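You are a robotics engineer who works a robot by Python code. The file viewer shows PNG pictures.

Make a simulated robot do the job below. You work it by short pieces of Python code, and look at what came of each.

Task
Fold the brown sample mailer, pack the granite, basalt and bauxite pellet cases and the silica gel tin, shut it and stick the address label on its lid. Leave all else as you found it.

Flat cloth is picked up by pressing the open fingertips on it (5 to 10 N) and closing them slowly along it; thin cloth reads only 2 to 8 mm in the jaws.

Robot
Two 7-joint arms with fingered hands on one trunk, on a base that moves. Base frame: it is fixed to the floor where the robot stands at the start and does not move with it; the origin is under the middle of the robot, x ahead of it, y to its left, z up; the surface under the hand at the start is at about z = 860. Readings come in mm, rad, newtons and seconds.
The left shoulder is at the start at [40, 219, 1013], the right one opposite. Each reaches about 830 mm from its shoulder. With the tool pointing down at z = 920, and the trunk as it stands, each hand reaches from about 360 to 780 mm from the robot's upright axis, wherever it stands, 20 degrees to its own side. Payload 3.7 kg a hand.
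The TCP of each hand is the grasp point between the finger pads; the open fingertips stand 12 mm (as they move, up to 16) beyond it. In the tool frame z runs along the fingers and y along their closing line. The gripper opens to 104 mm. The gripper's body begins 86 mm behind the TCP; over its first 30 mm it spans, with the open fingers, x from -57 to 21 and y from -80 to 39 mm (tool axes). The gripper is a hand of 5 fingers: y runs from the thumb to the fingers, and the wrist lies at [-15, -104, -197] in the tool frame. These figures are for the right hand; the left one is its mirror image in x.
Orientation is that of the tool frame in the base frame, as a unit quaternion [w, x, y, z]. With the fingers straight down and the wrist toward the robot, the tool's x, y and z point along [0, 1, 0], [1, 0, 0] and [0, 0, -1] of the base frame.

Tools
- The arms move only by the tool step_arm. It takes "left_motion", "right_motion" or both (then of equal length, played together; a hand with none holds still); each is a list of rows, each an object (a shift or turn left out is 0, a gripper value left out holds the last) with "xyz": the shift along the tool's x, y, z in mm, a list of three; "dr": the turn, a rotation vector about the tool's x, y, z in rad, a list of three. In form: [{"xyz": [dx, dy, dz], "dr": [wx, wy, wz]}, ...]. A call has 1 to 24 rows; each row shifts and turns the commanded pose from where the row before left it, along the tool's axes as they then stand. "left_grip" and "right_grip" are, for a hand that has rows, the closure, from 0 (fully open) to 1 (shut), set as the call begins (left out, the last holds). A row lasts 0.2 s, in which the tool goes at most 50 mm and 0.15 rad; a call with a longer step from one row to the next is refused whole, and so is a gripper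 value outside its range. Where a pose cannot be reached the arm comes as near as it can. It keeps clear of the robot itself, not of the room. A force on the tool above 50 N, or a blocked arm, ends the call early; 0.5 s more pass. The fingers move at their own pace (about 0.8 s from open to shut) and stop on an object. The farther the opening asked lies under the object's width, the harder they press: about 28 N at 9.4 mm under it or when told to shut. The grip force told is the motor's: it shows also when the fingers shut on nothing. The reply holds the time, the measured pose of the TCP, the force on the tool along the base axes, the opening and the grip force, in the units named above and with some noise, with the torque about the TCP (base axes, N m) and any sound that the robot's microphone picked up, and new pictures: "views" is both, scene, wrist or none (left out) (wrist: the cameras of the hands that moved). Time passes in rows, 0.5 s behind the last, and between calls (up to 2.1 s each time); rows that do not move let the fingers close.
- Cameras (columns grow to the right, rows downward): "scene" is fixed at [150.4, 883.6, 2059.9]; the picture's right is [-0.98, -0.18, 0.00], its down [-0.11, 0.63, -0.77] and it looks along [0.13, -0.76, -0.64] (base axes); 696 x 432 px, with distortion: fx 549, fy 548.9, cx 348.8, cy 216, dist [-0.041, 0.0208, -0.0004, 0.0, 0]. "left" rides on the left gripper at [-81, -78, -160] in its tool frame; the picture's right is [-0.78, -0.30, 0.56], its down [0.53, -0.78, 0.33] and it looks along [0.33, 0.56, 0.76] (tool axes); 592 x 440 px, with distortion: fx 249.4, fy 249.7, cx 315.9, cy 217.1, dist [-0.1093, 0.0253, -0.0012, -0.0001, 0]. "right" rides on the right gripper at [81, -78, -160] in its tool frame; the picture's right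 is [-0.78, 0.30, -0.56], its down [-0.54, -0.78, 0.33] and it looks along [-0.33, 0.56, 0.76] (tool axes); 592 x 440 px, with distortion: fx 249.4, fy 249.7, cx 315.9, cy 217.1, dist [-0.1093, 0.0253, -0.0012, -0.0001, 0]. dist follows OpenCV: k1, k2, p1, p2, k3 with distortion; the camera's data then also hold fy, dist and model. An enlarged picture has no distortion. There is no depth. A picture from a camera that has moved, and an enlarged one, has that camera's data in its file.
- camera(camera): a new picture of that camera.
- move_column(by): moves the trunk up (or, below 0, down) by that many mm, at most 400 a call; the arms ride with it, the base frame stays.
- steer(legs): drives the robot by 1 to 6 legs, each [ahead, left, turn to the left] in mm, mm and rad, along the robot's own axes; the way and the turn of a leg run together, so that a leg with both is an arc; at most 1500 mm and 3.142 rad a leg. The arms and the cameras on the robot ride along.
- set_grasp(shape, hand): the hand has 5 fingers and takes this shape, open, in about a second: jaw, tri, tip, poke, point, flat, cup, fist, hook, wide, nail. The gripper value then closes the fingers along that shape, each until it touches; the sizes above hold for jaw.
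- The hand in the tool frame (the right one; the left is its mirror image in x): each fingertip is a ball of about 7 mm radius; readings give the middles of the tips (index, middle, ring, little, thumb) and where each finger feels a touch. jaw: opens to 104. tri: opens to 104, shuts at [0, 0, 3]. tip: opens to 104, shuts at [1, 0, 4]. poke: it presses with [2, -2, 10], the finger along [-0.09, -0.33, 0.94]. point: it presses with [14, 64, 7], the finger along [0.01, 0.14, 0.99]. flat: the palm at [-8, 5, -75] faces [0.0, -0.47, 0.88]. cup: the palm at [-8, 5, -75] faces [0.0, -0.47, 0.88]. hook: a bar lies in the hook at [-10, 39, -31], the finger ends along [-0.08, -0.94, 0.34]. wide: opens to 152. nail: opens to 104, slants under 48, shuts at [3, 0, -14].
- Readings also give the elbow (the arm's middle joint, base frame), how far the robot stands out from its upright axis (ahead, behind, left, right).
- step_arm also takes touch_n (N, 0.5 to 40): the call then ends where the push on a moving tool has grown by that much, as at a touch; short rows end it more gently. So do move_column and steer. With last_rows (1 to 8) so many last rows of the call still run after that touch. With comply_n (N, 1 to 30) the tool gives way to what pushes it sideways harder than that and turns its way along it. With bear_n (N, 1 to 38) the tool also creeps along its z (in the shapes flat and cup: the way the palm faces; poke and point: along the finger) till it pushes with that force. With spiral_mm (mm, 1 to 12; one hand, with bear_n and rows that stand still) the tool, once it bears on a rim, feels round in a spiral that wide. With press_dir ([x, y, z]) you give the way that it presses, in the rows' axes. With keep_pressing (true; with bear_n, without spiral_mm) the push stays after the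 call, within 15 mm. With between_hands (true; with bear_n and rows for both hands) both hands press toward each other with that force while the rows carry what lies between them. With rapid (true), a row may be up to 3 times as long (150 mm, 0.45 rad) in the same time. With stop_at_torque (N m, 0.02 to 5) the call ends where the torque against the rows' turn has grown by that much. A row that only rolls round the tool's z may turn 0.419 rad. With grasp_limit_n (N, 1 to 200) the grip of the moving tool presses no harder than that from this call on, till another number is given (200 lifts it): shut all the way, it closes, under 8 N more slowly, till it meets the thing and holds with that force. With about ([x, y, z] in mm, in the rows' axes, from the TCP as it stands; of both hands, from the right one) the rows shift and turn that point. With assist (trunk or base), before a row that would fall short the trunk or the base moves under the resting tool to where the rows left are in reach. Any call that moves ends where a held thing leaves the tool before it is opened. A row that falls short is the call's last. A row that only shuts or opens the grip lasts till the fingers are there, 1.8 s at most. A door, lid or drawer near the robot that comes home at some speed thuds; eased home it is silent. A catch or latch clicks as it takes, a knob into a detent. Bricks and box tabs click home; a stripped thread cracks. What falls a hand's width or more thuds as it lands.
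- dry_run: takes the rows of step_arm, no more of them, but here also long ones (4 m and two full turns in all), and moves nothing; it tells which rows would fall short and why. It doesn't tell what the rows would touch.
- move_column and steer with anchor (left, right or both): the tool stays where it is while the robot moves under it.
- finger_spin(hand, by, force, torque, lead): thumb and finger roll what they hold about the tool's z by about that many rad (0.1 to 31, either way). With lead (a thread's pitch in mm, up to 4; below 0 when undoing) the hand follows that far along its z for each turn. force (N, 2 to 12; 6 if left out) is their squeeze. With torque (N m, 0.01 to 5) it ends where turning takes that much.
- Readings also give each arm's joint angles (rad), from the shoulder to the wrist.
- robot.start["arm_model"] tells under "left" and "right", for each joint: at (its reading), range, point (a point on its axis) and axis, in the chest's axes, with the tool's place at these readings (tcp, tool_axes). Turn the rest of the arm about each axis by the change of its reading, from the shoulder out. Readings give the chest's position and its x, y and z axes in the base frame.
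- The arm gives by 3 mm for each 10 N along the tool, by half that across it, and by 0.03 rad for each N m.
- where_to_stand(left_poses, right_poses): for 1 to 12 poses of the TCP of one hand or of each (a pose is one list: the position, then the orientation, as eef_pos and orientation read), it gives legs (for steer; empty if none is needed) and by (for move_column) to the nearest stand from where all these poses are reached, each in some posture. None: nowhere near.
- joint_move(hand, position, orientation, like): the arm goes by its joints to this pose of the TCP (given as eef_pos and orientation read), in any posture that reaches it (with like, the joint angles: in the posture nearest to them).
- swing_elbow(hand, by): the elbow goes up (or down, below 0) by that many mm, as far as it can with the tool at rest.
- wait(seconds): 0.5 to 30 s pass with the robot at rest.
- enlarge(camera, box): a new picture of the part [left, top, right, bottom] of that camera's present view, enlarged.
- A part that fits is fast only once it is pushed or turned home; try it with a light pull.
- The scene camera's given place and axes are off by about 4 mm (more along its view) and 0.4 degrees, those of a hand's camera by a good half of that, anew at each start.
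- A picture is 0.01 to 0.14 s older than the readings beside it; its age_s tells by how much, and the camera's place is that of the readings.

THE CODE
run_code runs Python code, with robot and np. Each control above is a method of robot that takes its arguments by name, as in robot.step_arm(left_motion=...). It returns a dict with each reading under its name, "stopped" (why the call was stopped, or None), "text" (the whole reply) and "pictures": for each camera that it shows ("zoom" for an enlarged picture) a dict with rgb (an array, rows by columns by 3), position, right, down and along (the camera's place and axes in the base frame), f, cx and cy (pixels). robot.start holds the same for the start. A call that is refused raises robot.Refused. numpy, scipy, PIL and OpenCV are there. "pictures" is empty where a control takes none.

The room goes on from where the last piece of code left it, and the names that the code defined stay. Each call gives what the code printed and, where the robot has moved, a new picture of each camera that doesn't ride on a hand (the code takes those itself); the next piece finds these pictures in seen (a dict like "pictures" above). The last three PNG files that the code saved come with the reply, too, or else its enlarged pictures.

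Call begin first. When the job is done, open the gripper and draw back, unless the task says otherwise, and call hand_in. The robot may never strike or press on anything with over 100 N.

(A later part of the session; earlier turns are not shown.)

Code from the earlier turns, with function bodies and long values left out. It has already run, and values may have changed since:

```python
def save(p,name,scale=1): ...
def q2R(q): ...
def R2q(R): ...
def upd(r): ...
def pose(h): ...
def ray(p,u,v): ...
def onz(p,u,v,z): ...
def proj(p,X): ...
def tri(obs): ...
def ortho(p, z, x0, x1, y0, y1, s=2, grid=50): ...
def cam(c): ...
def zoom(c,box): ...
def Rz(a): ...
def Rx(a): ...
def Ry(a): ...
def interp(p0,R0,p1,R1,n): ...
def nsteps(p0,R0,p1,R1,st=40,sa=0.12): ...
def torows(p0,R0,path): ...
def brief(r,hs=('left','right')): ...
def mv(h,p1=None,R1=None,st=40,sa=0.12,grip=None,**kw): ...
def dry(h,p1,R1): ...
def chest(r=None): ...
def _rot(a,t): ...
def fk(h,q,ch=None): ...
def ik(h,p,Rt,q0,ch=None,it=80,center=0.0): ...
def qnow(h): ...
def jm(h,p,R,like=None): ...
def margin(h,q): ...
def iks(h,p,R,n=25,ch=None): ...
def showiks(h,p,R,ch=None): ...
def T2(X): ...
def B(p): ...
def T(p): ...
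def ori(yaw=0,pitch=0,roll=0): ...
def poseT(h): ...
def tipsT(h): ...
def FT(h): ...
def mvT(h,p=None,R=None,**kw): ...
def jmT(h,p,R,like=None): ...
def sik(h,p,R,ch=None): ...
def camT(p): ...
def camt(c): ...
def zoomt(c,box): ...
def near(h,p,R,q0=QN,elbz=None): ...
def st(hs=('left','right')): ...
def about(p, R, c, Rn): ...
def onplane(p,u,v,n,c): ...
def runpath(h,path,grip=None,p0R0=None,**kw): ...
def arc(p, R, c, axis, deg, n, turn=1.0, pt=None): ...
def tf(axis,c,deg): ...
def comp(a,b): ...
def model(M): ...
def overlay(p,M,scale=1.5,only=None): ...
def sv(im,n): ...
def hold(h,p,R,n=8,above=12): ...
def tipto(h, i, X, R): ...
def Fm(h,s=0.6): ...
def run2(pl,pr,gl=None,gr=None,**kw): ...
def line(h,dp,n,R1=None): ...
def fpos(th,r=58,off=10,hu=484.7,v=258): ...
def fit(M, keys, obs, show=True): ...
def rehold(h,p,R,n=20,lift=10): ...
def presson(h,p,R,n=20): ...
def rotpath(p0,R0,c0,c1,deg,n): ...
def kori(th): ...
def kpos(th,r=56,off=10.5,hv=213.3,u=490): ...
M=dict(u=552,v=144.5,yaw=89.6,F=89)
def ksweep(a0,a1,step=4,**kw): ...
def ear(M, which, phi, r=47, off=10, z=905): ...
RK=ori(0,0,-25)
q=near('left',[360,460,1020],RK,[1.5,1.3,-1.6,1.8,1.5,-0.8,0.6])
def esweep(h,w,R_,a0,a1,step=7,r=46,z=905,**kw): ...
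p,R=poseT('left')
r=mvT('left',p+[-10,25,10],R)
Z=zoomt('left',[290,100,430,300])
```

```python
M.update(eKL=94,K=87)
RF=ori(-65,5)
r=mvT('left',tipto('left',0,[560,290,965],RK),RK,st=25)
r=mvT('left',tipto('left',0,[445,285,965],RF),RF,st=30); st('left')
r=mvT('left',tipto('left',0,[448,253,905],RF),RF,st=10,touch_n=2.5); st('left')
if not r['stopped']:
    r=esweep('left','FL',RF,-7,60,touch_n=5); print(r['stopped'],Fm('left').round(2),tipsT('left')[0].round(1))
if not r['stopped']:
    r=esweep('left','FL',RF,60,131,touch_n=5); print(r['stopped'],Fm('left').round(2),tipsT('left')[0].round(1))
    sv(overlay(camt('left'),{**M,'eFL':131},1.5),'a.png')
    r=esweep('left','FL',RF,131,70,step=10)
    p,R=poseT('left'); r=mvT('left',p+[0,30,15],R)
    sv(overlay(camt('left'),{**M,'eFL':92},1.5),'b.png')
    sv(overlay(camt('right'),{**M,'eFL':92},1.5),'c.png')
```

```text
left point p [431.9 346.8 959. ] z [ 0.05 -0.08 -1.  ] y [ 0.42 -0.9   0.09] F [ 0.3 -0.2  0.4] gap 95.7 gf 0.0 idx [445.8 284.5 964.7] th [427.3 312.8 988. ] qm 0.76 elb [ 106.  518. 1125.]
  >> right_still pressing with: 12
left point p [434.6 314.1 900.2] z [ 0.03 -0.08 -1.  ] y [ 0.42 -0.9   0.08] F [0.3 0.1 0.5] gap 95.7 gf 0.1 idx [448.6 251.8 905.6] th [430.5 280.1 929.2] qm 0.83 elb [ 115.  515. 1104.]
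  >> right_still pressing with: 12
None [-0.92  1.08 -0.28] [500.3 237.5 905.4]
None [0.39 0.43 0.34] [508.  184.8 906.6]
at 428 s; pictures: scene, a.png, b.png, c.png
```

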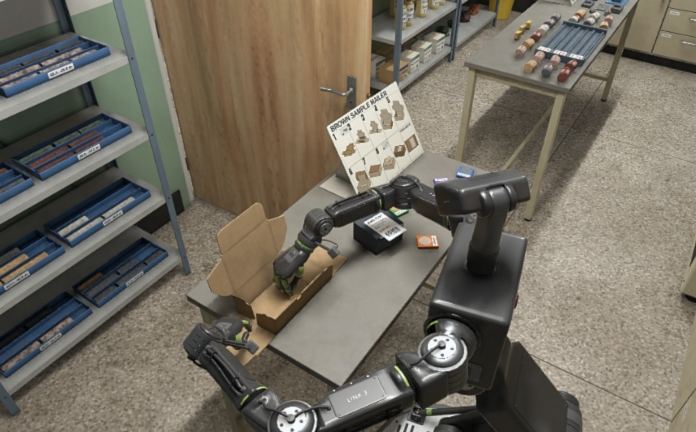

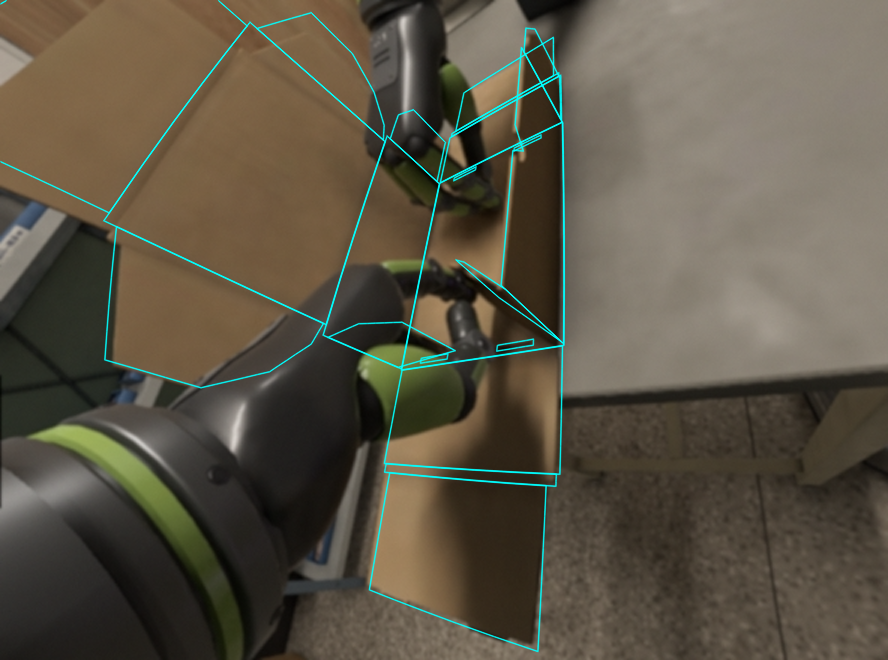

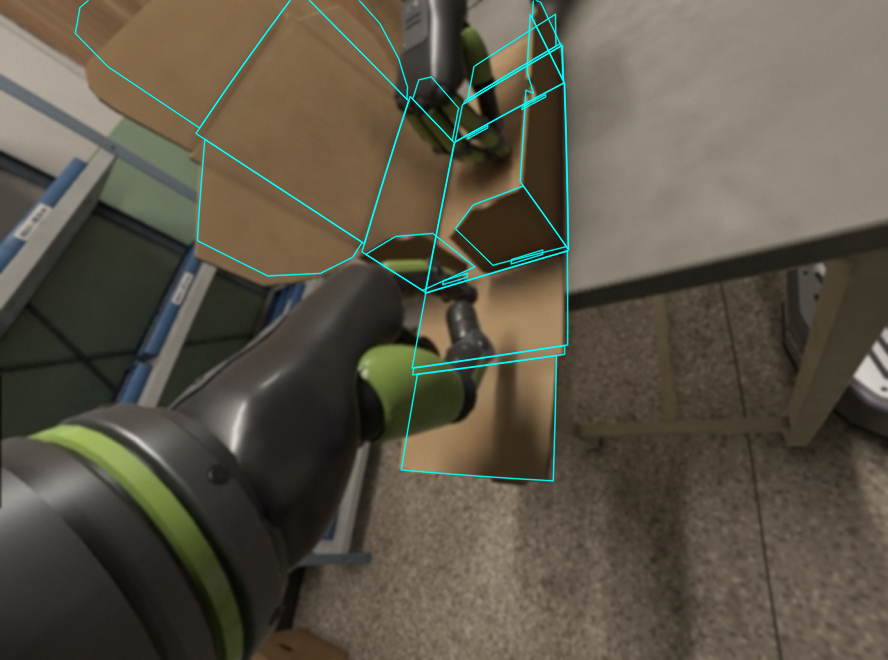

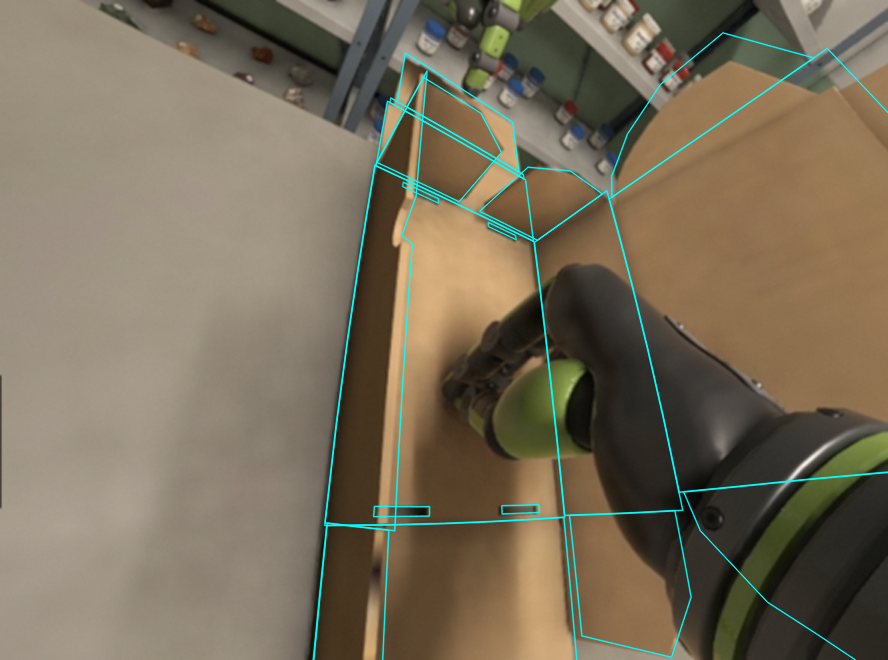

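```python
M.update(eFL=92,F=87.5,K=86.5)
r=upd(robot.step_arm(right_motion=[{}]*8,bear_n=24,keep_pressing=True)); st('right')
p,R=poseT('left'); r=mvT('left',p+[0,30,60],R)
r=mvT('left',[340,480,1010],ori(-50,20)); upd(robot.set_grasp(shape='flat',hand='left')); st('left')
def sori(th): return ori(np.interp(th,[0,60,90],[-52,-72,-80]),np.interp(th,[0,30,90],[53,42,25]))
def spos(th,r=56,off=10.5,u=520):
    a=np.radians(th); return np.array([u,M['v']+102+r*np.cos(a)+off*np.sin(a),861.5+r*np.sin(a)-off*np.cos(a)])
q=near('left',tipto('left',1,[380,420,1000],sori(0)),sori(0),[0.9,1.55,-1.55,1.49,0.33,1.22,0.87])
r=jmT('left',tipto('left',1,[380,420,1000],sori(0)),sori(0),q); st('left')
r=mvT('left',tipto('left',1,[400,390,836],sori(0)),sori(0),st=25); st('left')
q=qnow('left')
for th in (0,45,90): q=near('left',tipto('left',1,spos(th),sori(th)),sori(th),q)
for X,R_ in (([530,215,995],ori(-82,25)),([530,150,945],ori(-85,-5))): q=near('left',tipto('left',1,X,R_),R_,q)
```

```text
right jaw p [528.3  64.3 874.6] z [ 0.02  0.06 -1.  ] y [0.34 0.94 0.07] F [ 0.6 -1.8 23.5] gap 0.0 gf 28.3 idx [522.2  67.7 872.1] th [529.2  64.9 874.7] qm 0.90 elb [ 375. -315. 1060.]
  >> left_mean force: [-0.03, -0.17, -0.03] | right_mean force: [-0.74, -1.22, 22.08] | right_still pressing with: 24
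left flat p [ 339.5  480.3 1011.1] z [ 0.22 -0.27 -0.94] y [ 0.6  -0.72  0.34] F [-0.3 -0.2 -0.3] gap 95.8 gf 0.1 idx [ 382.5  409.9 1065.6] th [ 332.1  424.4 1076.6] qm 0.41 elb [ -36.  539. 1134.]
  >> right_still pressing with: 24
left [ 0.962  1.419 -1.495  1.337  0.221  1.263  1.01 ] err 0.0 0.000 m 0.74 elb [ -19.  542. 1098.]
left flat p [340.2 453.1 914.3] z [ 0.49 -0.63 -0.6 ] y [ 0.37 -0.48  0.8 ] F [-0.1  0.2 -0.5] gap 0.1 gf 0.0 idx [ 354.2  415.  1005.5] th [305.6 430.6 987.2] qm 0.74 elb [ -16.  539. 1099.]
  >> right_still pressing with: 24
left flat p [362.  422.  740.5] z [ 0.49 -0.63 -0.6 ] y [ 0.37 -0.47  0.8 ] F [-0.9 -0.6 -0.4] gap 0.1 gf 0.1 idx [375.8 384.2 831.8] th [327.3 399.9 813.5] qm 0.57 elb [ 68. 498. 988.]
  >> right_still pressing with: 24
left [ 0.873  0.766 -1.562  0.956  0.319  1.044  0.764] err 0.0 0.000 m 0.92 elb [130. 466. 975.]
left [ 1.235  0.802 -1.799  0.973  0.005  1.12   1.118] err 0.0 0.000 m 0.77 elb [ 162.  482. 1049.]
left [ 1.462  0.672 -1.93   0.9   -0.208  1.252  1.296] err 0.0 0.000 m 0.64 elb [ 205.  459. 1096.]
left [ 1.604  0.652 -1.931  0.88  -0.217  1.351  1.412] err 0.0 0.000 m 0.64 elb [ 212.  455. 1133.]
left [ 1.881  0.461 -2.175  1.114 -0.535  1.145  1.753] err 0.0 0.000 m 0.39 elb [ 239.  409. 1209.]
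at 441 s; pictures: scene
```

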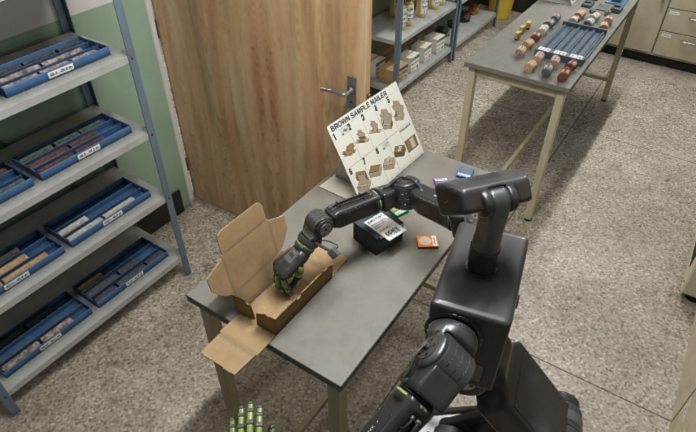

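```python
r=mvT('left',tipto('left',1,[520,300,838],sori(0)),sori(0),st=20,touch_n=3)
r=mvT('left',tipto('left',1,[520,265,843],sori(0)),sori(0),st=8,touch_n=3); st('left')
def ssweep(a0,a1,step=4,**kw):
    n=max(1,int(np.ceil(abs(a1-a0)/step)))
    return runpath('left',[(tipto('left',1,spos(a),sori(a)),sori(a)) for a in np.linspace(a0,a1,n+1)[1:]],**kw)
if not r['stopped']:
  for a0,a1 in ((-5,25),(25,50),(50,70),(70,85)):
    r=ssweep(a0,a1,touch_n=8); s_=r['stopped']; print(a1,tipsT('left')[1].round(1),Fm('left').round(2),FT('right').round(1),poseT('right')[0].round(1),s_)
    if s_: break
M['sL']=85
sv(overlay(camt('right'),M,1.5),'b.png')
save(zoomt('scene',[190,230,350,390]),'a.png',1.6)
```

```text
left flat p [479.8 298.  746.5] z [ 0.49 -0.63 -0.6 ] y [ 0.37 -0.47  0.8 ] F [0.1 0.5 0.1] gap 0.1 gf 0.1 idx [493.7 260.2 837.8] th [445.1 275.7 819.4] qm 0.85 elb [142. 457. 974.]
  >> right_still pressing with: 24
25 [521.8 262.4 869.9] [-0.34  0.23 -2.7 ] [-1.4 -1.6 25.5] [528.3  64.9 874.5] None
50 [518.4 251.2 903.1] [ 0.01  1.59 -0.92] [-0.7  0.1 24.1] [527.7  66.7 873.4] None
70 [520.5 235.3 918.2] [ 0.45  1.5  -0.17] [-0.7 -0.4 24.1] [527.7  66.7 873.4] None
85 [522.  225.9 916.7] [-0.02  0.79 -0.77] [-0.6  0.1 24.9] [527.7  66.7 873.4] None
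at 460 s; pictures: scene, b.png, a.png
```

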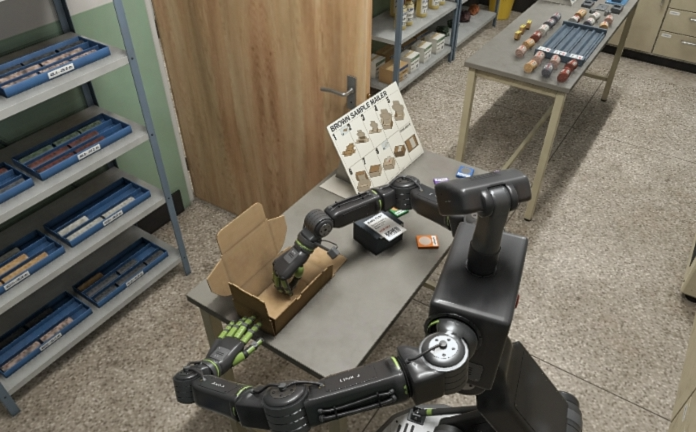

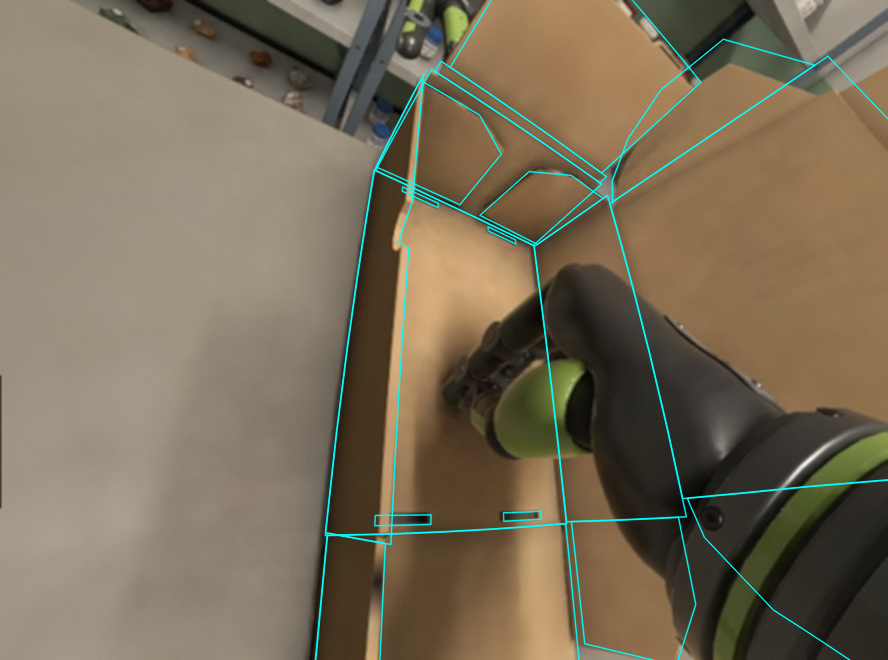

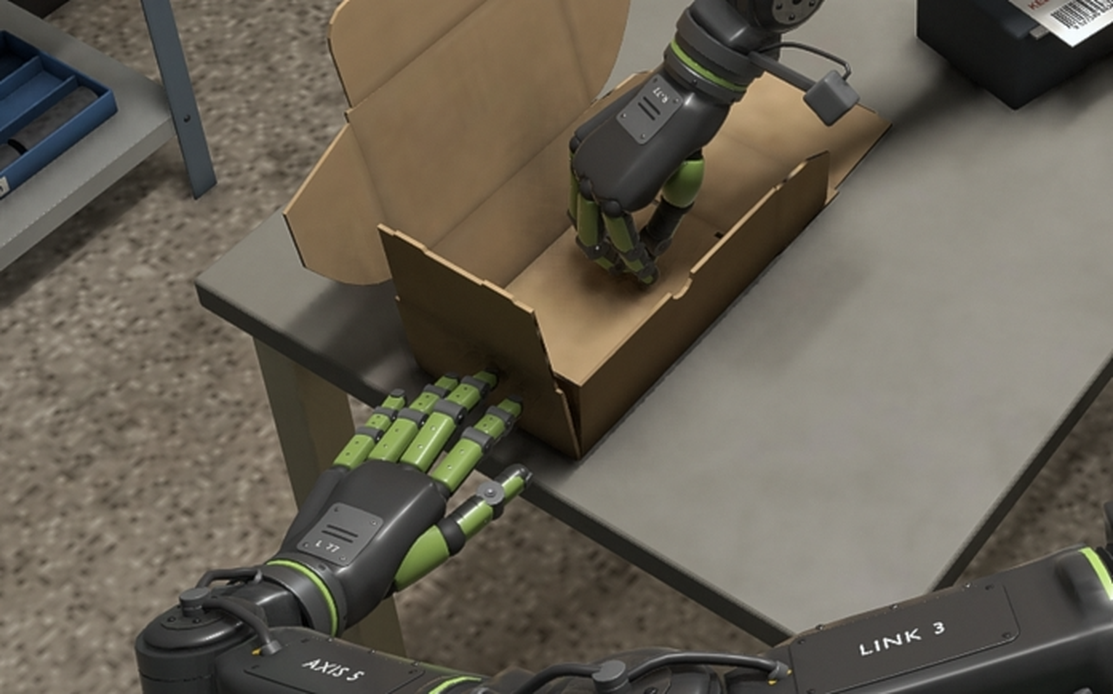

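```python
def ipos(al,r=55,off=10,u=525,s=1):
    a=np.radians(al); return np.array([u,M['v']+s*(102-4*np.sin(a/2)/0.707-r*np.sin(a)+off*np.cos(a)),934+6*np.cos(a/2)+r*np.cos(a)+off*np.sin(a)])
def iori(al): return ori(-82,np.interp(al,[0,90,120],[25,-8,-15]))
p,R=poseT('left')
path=[(tipto('left',1,X,sori(90)),sori(90)) for X in np.linspace([521,222,918],[523,219,940],4)]+[(tipto('left',1,X,iori(0)),iori(0)) for X in np.linspace([523,219,950],ipos(0),6)]
r=runpath('left',path,touch_n=6); print(r['stopped'],Fm('left').round(2),tipsT('left')[1].round(1))
def isweep(a0,a1,step=6,**kw):
    n=max(1,int(np.ceil(abs(a1-a0)/step)))
    return runpath('left',[(tipto('left',1,ipos(a),iori(a)),iori(a)) for a in np.linspace(a0,a1,n+1)[1:]],**kw)
for a0,a1 in ((0,30),(30,60),(60,85)):
    r=isweep(a0,a1,touch_n=6); s_=r['stopped']; print(a1,tipsT('left')[1].round(1),Fm('left').round(2),FT('right').round(1),s_)
    if s_: break
M.update(sL=90,pL=42,iL=43)
sv(overlay(camt('right'),M,1.5),'b.png')
save(zoomt('scene',[190,230,350,390]),'a.png',1.6)
sv(overlay(camt('left'),M,1.5),'c.png')
```

```text
None [-0.1   0.4   0.31] [523.5 217.9 986.4]
30 [ 526.7  182.7 1003.7] [-0.01  0.87  1.74] [ 0.1  0.9 23.4] None
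60 [523.2 166.6 968.8] [0.31 0.7  1.84] [-1.2  0.6 23.2] None
85 [526.7 146.2 960.6] [-0.24  0.97  1.25] [-1.   1.6 23.7] None
at 472 s; pictures: scene, b.png, a.png, c.png
```

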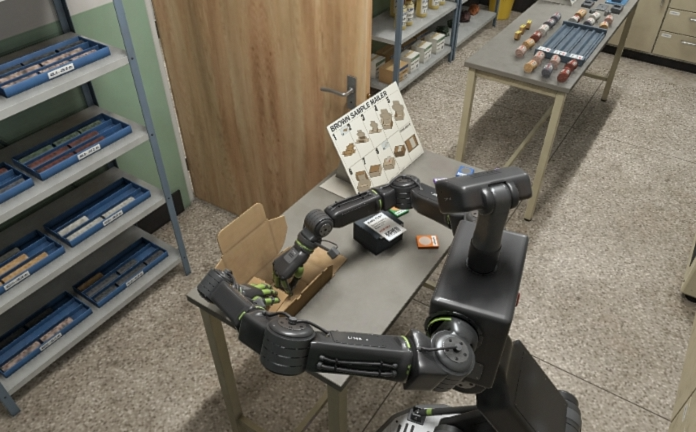

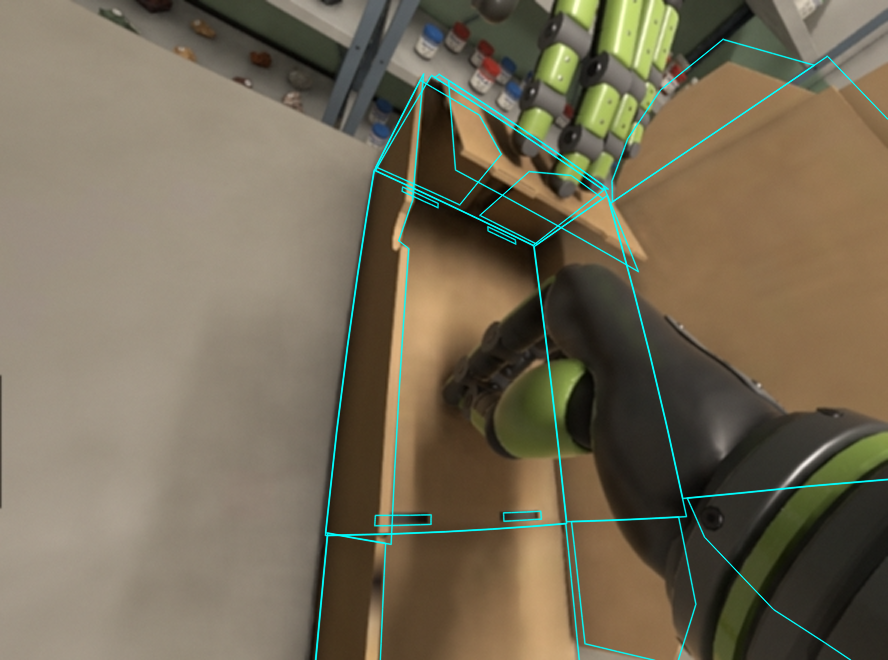

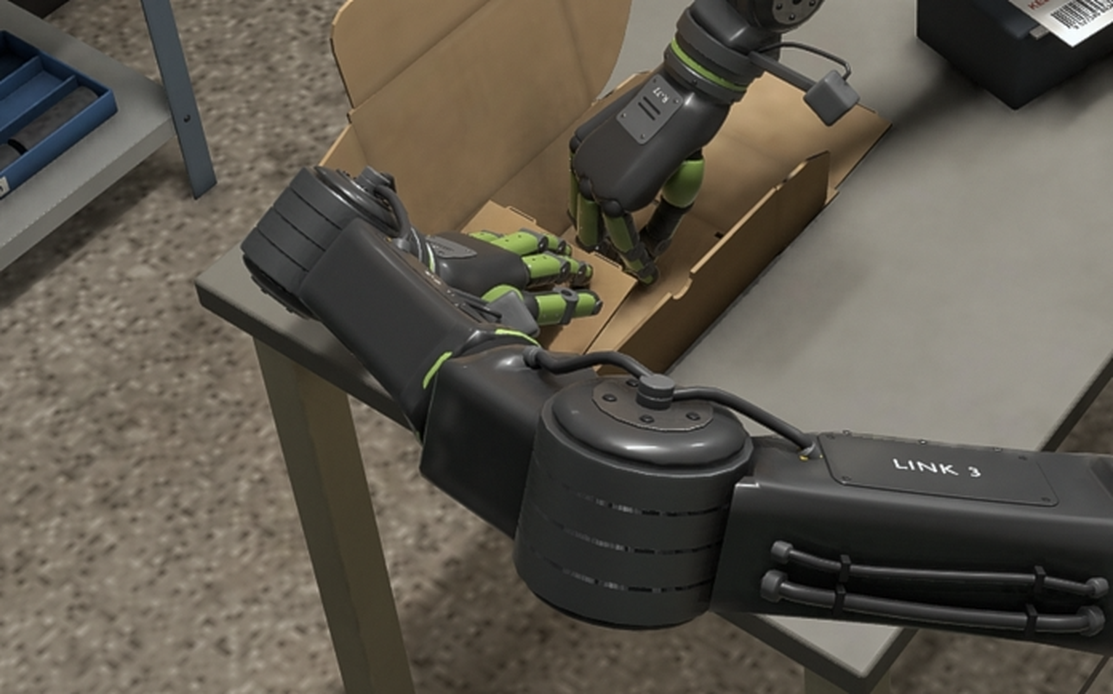

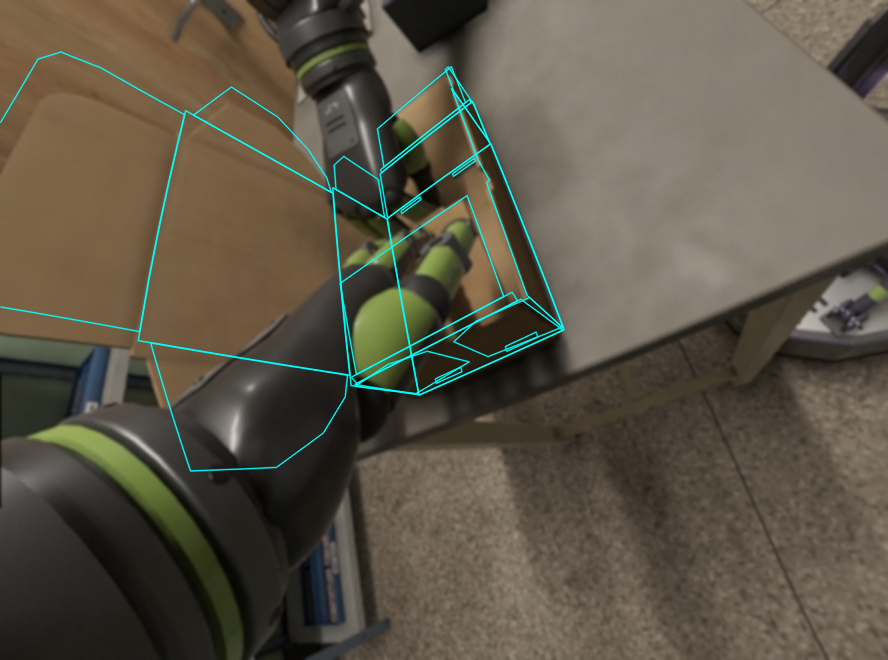

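```python
r=isweep(85,115,touch_n=4); print(r['stopped'],tipsT('left')[1].round(1),Fm('left').round(2))
save(zoomt('right',[240,20,460,200]),'a.png',1.6)
p,R=poseT('left'); r=mvT('left',p+[0,25,85],R,st=15); 
p,R=poseT('left'); r=mvT('left',p+[0,45,20],ori(-88,20),st=20)
upd(robot.set_grasp(shape='jaw',hand='left')); st()
M.update(sL=60,pL=35,iL=35,K=84,F=86)
sv(overlay(camt('right'),M,1.5),'b.png')
sv(overlay(camt('left'),M,1.5),'c.png')
```

```text
None [523.2 149.2 919.3] [ 1.14 -0.28  1.81]
left jaw p [ 498.8  325.2 1028.6] z [ 0.01 -0.34 -0.94] y [ 0.03 -0.94  0.34] F [0.5 0.  0.2] gap 97.4 gf 0.1 idx [ 494.9  266.2 1047.3] th [ 487.9  372.7 1007.3] qm 0.41 elb [ 217.  440. 1184.]
right jaw p [527.8  66.7 873.4] z [ 0.02  0.07 -1.  ] y [0.34 0.94 0.07] F [-1.5  1.4 24.5] gap 0.0 gf 27.5 idx [521.6  69.  870.8] th [529.8  68.  873.6] qm 0.90 elb [ 374. -315. 1060.]
  >> right_still pressing with: 24
at 480 s; pictures: scene, a.png, b.png, c.png
```

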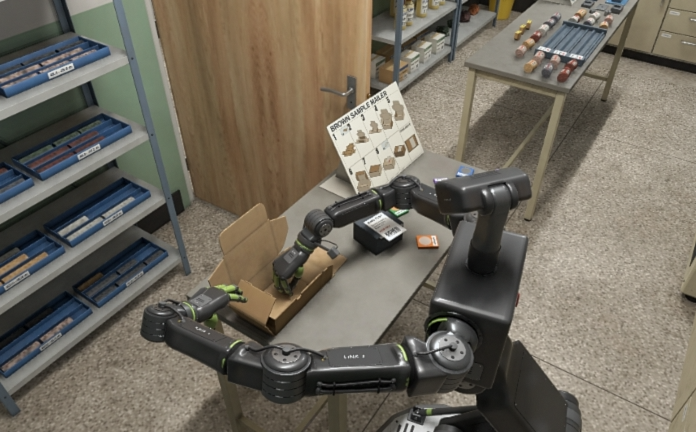

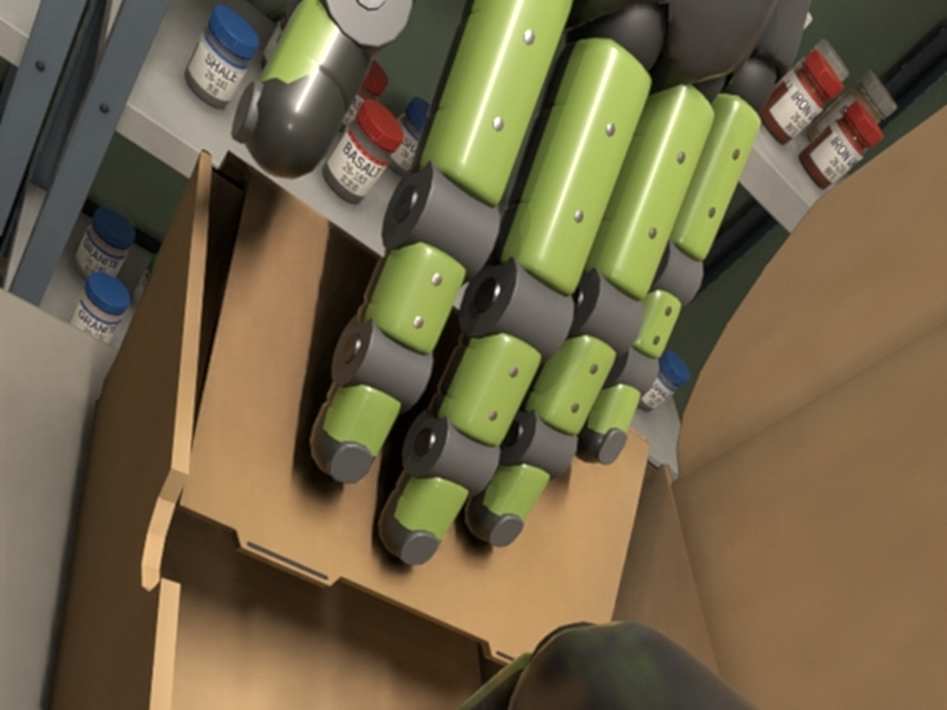

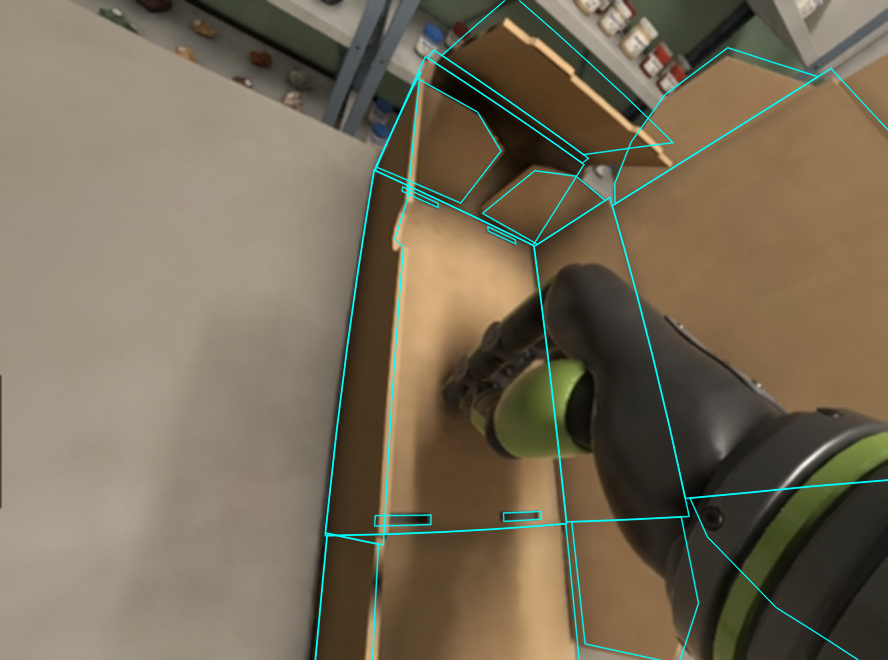

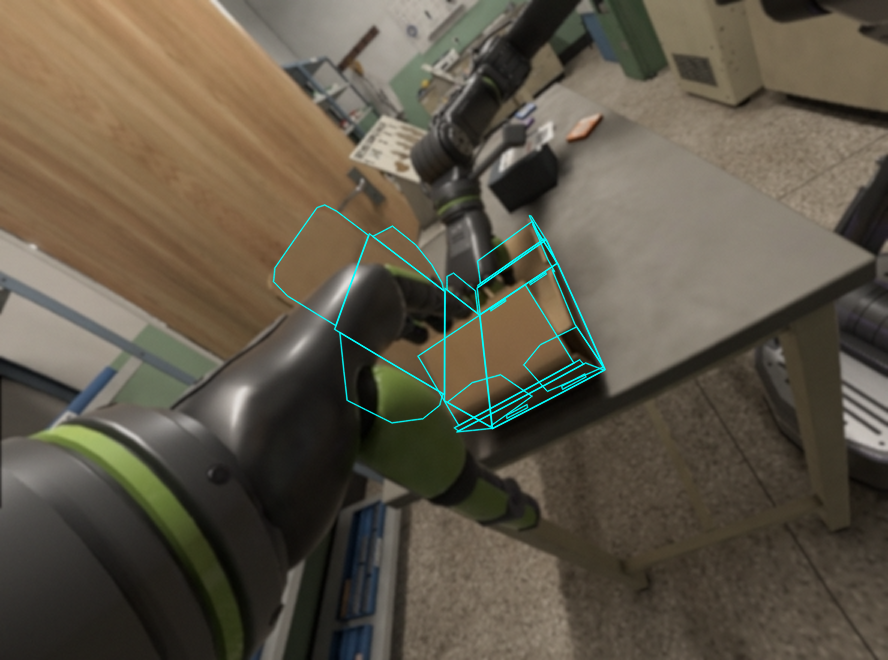

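```python
def Dg(g): return 119-106*g
def pinchpose(h,X,pitch,g,yaw):
    R=ori(yaw,pitch); return np.array(X,float)-R@np.array([0,-Dg(g)/2,3.]),R
def pinchto(h,X,pitch,g,yaw,st_=6,sa=0.06,tn=7):
    p,R=pinchpose(h,X,pitch,g,yaw)
    r=mvT(h,p,R,st=st_,sa=sa,grip=g,touch_n=tn); s_=r['stopped']; t=tipsT(h)
    print('pitch',pitch,'g',g,'th',t[4].round(1),'idx',t[0].round(1),'mid',t[1].round(1),'F',FT(h).round(1),'gap',r[h+'_finger_gap'],'gf',r[h+'_grasp_force'],'STOP' if s_ else '', [l for l in r['text'].split('\n') if 'sound' in l or 'click' in l or 'heard' in l]); return s_
yl=-88
p,R=pinchpose('left',[522,275,925],60,0.38,yl); near('left',p,R,qnow('left'))
r=mvT('left',p,R,grip=0.38,st=25); st('left')
for X,pi,g in (([522,252,905],60,0.38),([522,218.5,905],46,0.38),([522,218,905],30,0.42),([522,218,905],12,0.5)):
    if pinchto('left',X,pi,g,yl): break
save(zoomt('right',[240,20,460,200]),'a.png',1.6)
save(camt('left'),'b.png',1.5)
```

```text
left [ 1.306  0.371 -1.691  0.301  0.176  1.839  1.292] err 7.6 0.007 m 0.17 elb [ 258.  380. 1055.]
left jaw p [518.3 264.6 969.8] z [ 0.03 -0.82 -0.57] y [ 0.02 -0.57  0.82] F [-0.3  0.3  0.5] gap 65.0 gf 0.1 idx [512.9 239.4 999.6] th [517.2 284.8 934.7] qm 0.07 elb [ 273.  355. 1066.]
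  >> left hand out of reach, approached as far as the arm can: row 6 (row 6: the arm is stretched; short by 11.0 mm and 0.087 rad) | right_still pressing with: 24
pitch 60 g 0.38 th [518.8 265.1 916.2] idx [514.3 222.7 983.1] mid [532.4 223.  983.4] F [-0.3  0.1  0.4] gap 65.0 gf 0.1  []
pitch 46 g 0.38 th [521.2 218.9 905.4] idx [517.6 163.2 961.7] mid [534.8 162.1 962.7] F [ 0.1  0.9 -0.2] gap 65.6 gf 0.0  []
pitch 30 g 0.42 th [522.1 217.1 907.2] idx [517.1 157.2 941.3] mid [534.9 157.5 941.1] F [0.4 1.9 2.1] gap 52.4 gf 0.6  []
pitch 12 g 0.5 th [522.2 217.8 904.4] idx [518.  150.8 917.1] mid [535.8 151.1 916.9] F [-0.3 -0.2  0.8] gap 52.1 gf 0.1  []
at 491 s; pictures: scene, a.png, b.png
```

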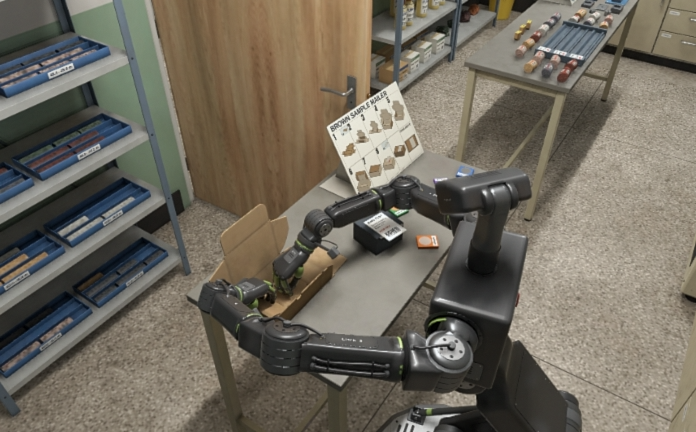

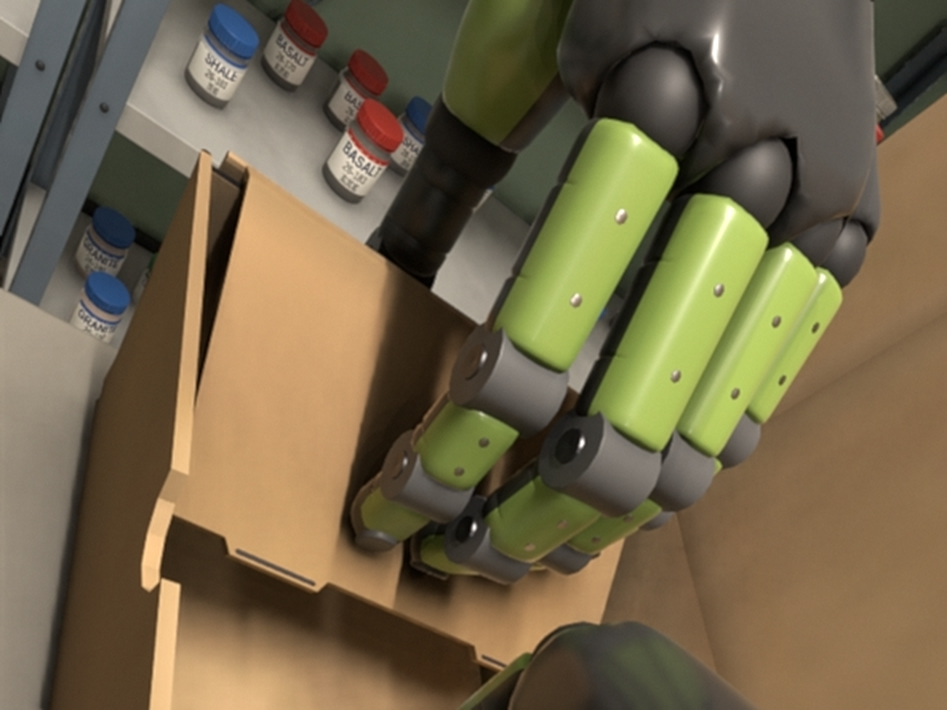

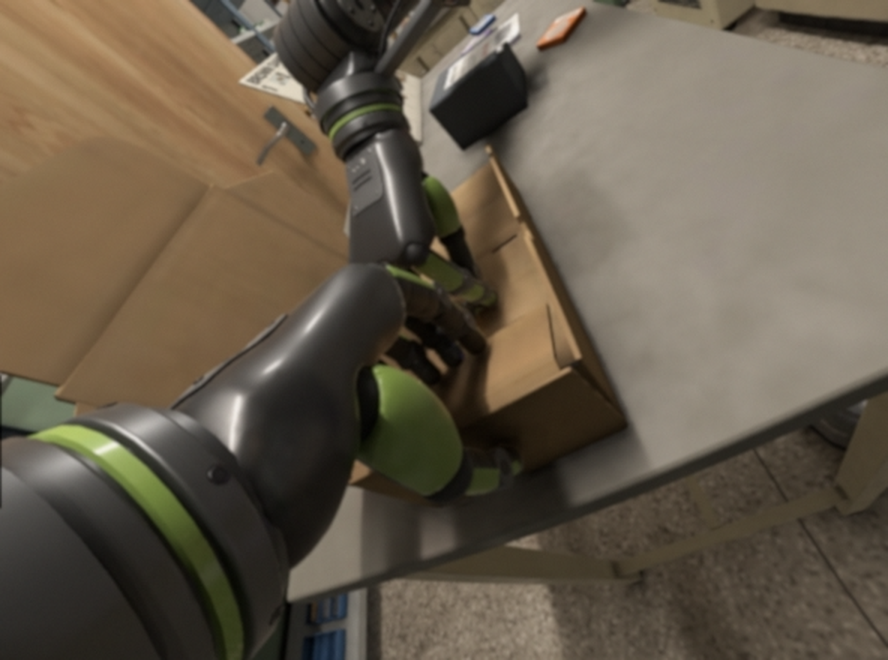

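```python
for X,pi,g in (([522,218,902],-2,0.58),([522,218,899],-4,0.68),([522,218,896],-4,0.77)):
    if pinchto('left',X,pi,g,yl,st_=3): break
save(zoomt('right',[240,20,460,200]),'a.png',1.6)
st()
```

```text
pitch -2 g 0.58 th [521.2 216.3 903.1] idx [517.8 165.9 899.8] mid [534.1 164.6 899.6] F [1.  3.3 4. ] gap 40.4 gf 3.5  []
pitch -4 g 0.68 th [523.  217.  901.1] idx [519.3 179.6 898.1] mid [535.2 176.8 896.8] F [0.4 6.3 4.2] gap 31.0 gf 5.4  []
pitch -4 g 0.77 th [523.2 214.9 897.9] idx [517.  186.  894.3] mid [534.6 184.  895.3] F [0.1 8.5 5.8] gap 25.0 gf 8.8  []
left jaw p [523.  199.5 898.1] z [ 0.    0.07 -1.  ] y [ 0.03 -1.   -0.07] F [0.1 8.5 5.8] gap 25.0 gf 8.8 idx [517.  186.  894.3] th [523.2 214.9 897.9] qm 0.35 elb [ 268.  370. 1198.]
right jaw p [527.8  66.9 873.3] z [ 0.02  0.07 -1.  ] y [0.34 0.94 0.07] F [-0.7  1.  23.6] gap 0.0 gf 27.9 idx [521.6  69.2 870.7] th [530.   69.1 873.5] qm 0.90 elb [ 375. -315. 1061.]
  >> left_touch: [[-6.5, 8.9, 3.6], -, -, -, [0.2, -11.1, 1.4]] | right_still pressing with: 24
at 494 s; pictures: scene, a.png
```

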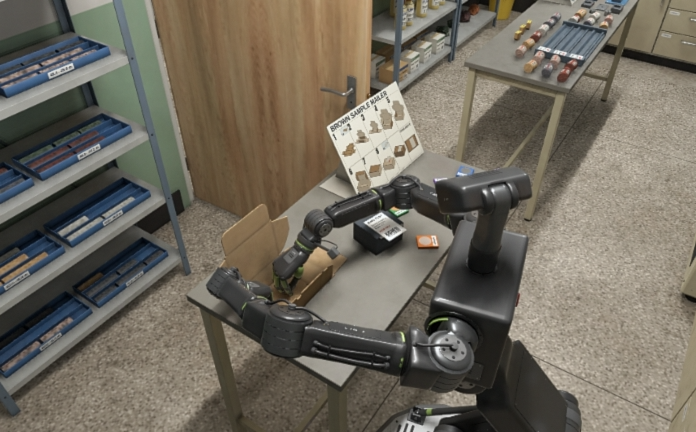

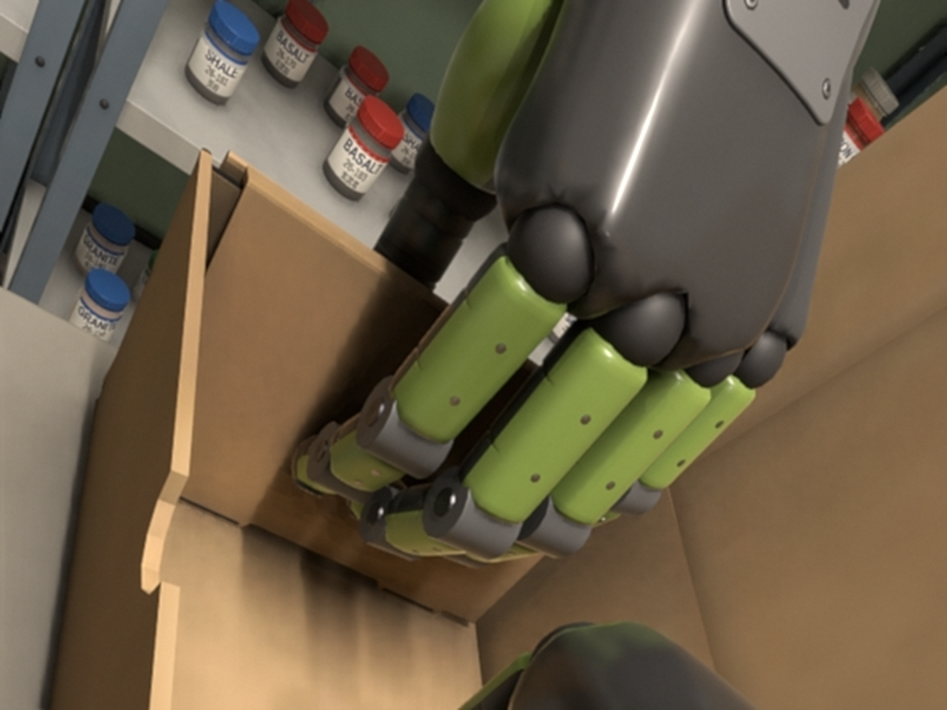

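```python
p,R=poseT('left')
for g,dv in ((0.84,4.0),(0.92,2.0),(1.0,0.5)):
    p,R=poseT('left')
    r=runpath('left',interp(p,R,p+[0,dv,0],R,4),grip=g); st('left')
    if 'click' in r['text']: break
save(zoomt('right',[240,20,460,200]),'a.png',1.6)
```

```text
left jaw p [522.9 202.1 897.9] z [ 0.    0.07 -1.  ] y [ 0.03 -1.   -0.07] F [0.3 5.1 3.9] gap 20.0 gf 9.0 idx [517.5 189.6 894.2] th [522.9 216.3 895.8] qm 0.35 elb [ 267.  371. 1196.]
  >> left_touch: [[-6.6, 7.1, 4.2], -, [27.7, 9.3, 0.5], -, [-1.1, -9.2, 0.6]] | right_still pressing with: 24
left jaw p [522.6 202.4 896.4] z [ 0.    0.07 -1.  ] y [ 0.03 -1.   -0.07] F [0.7 6.1 2.3] gap 12.5 gf 16.1 idx [517.1 193.2 892.8] th [521.5 212.5 896.1] qm 0.35 elb [ 273.  371. 1196.]
  >> left_touch: [[-4.9, 4.0, 2.8], [11.3, 5.1, 2.1], [27.6, 6.2, 0.1], -, [-0.6, -4.9, 0.8]] | right_still pressing with: 24
left jaw p [522.3 202.4 896.6] z [ 0.    0.07 -1.  ] y [ 0.03 -1.   -0.07] F [-0.   4.7  3.6] gap 9.4 gf 27.8 idx [517.5 193.8 892.9] th [521.8 212.6 896. ] qm 0.35 elb [ 273.  371. 1196.]
  >> left_touch: [[-4.9, 4.0, 3.1], [11.8, 4.4, 2.0], [28.0, 5.4, -1.2], [43.2, 5.1, -11.5], [-0.3, -5.6, 0.7]] | right_still pressing with: 24
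at 498 s; pictures: scene, a.png
```

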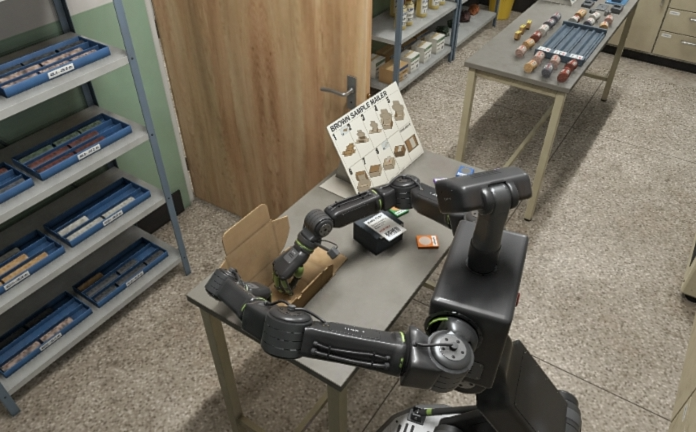

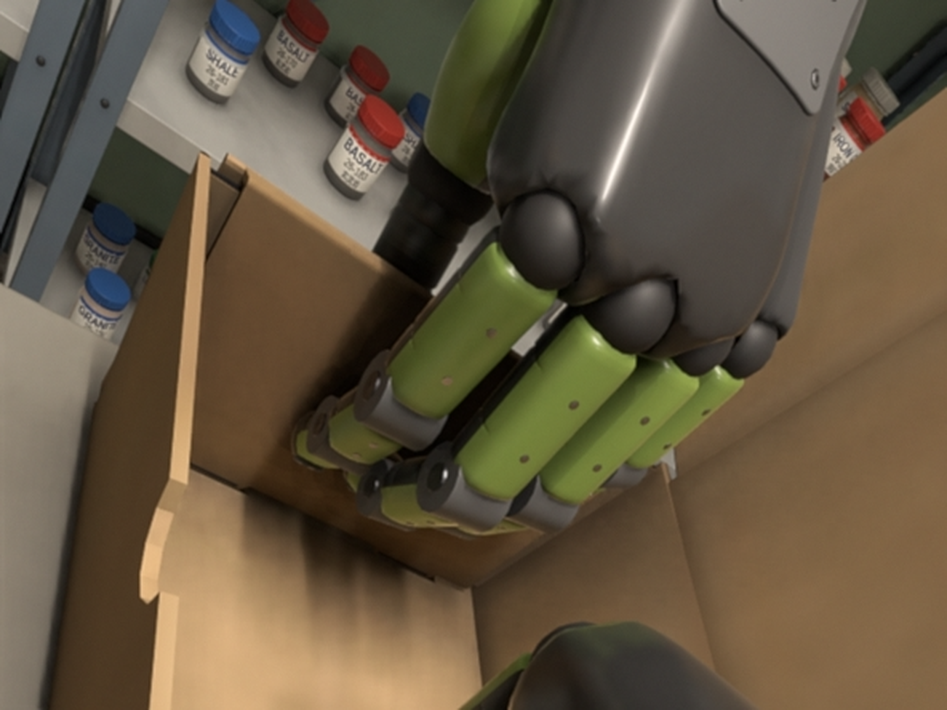

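```python
save(zoomt('right',[280,120,380,185]),'a.png',1.6)
p,R=poseT('left')
r=runpath('left',interp(p,R,p+[0,3,0],R,4)+[(p+[0,3,0],R)]*2); st('left'); print(r['text'])
save(zoomt('right',[280,120,380,185]),'b.png',1.6)
```

```text
left jaw p [522.4 202.8 896.6] z [ 0.    0.07 -1.  ] y [ 0.03 -1.   -0.07] F [0.9 0.9 4.5] gap 9.4 gf 27.7 idx [517.5 194.2 892.9] th [521.2 211.5 895. ] qm 0.35 elb [ 273.  371. 1196.]
  >> left_mean force: [0.72, 1.5, 4.15] | left_touch: [[-5.8, 4.5, 3.4], [11.1, 4.6, 2.2], [26.5, 5.9, -0.3], [43.3, 5.3, -11.7], [0.3, -4.8, 1.0]] | right_mean force: [0.14, 1.75, 23.05] | right_still pressing with: 24
time_s: 499.2
left_eef_pos: [560.0, -19.4, 896.6]
left_orientation: [-0.034, 0.982, -0.187, 0.009]
left_wrist_force: [1.2, 0.5, 4.5]
left_mean force: [0.72, 1.5, 4.15]
left_wrist_torque: [0.01, 0.06, -0.13]
left_finger_gap: 9.4
left_grasp_force: 27.7
left_shape: jaw
left_fingertips: [[-5.1, 8.7, 3.1], [11.2, 9.9, 1.8], [26.6, 10.9, -1.2], [42.8, 10.4, -12.1], [-0.9, -8.6, 2.2]]
left_touch: [[-5.8, 4.5, 3.4], [11.1, 4.6, 2.2], [26.5, 5.9, -0.3], [43.3, 5.3, -11.7], [0.3, -4.8, 1.0]]
left_joint angles: [1.799, 0.337, -2.213, 1.059, -0.459, 1.063, 1.681]
left_elbow: [396.9, 233.9, 1195.8]
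right_eef_pos: [511.5, -147.9, 873.5]
right_orientation: [0.012, 0.369, 0.929, 0.032]
right_wrist_force: [0.3, 1.8, 23.2]
right_mean force: [0.14, 1.75, 23.05]
right_still pressing with: 24
right_wrist_torque: [0.11, 0.03, 0.02]
right_finger_gap: 0.0
right_grasp_force: 28.1
right_shape: jaw
right_fingertips: [[6.1, -1.6, 3.7], [-9.4, 3.9, 3.2], [-27.1, 2.8, 0.0], [-43.0, 5.4, -12.6], [-1.3, 2.8, 0.0]]
right_joint angles: [1.267, 0.613, -1.377, 1.611, 1.358, -0.88, -0.051]
right_elbow: [220.3, -437.0, 1061.0]
left joints allow a turn about the tool's z of: [0.698, -0.698]
trunk travel left (down, up): [-375.0, 96.0]
robot x, y, heading: [-2.9, 1.1, -0.188]
stands out: [633.0, 360.0, 388.0, 456.0]
chest position: [1.1, 0.0, 1137.6]
chest axes: [[0.9811, -0.1933, 0.0], [0.1933, 0.9811, -0.0004], [0.0001, 0.0004, 1.0]]
at 499 s; pictures: scene, a.png, b.png
```

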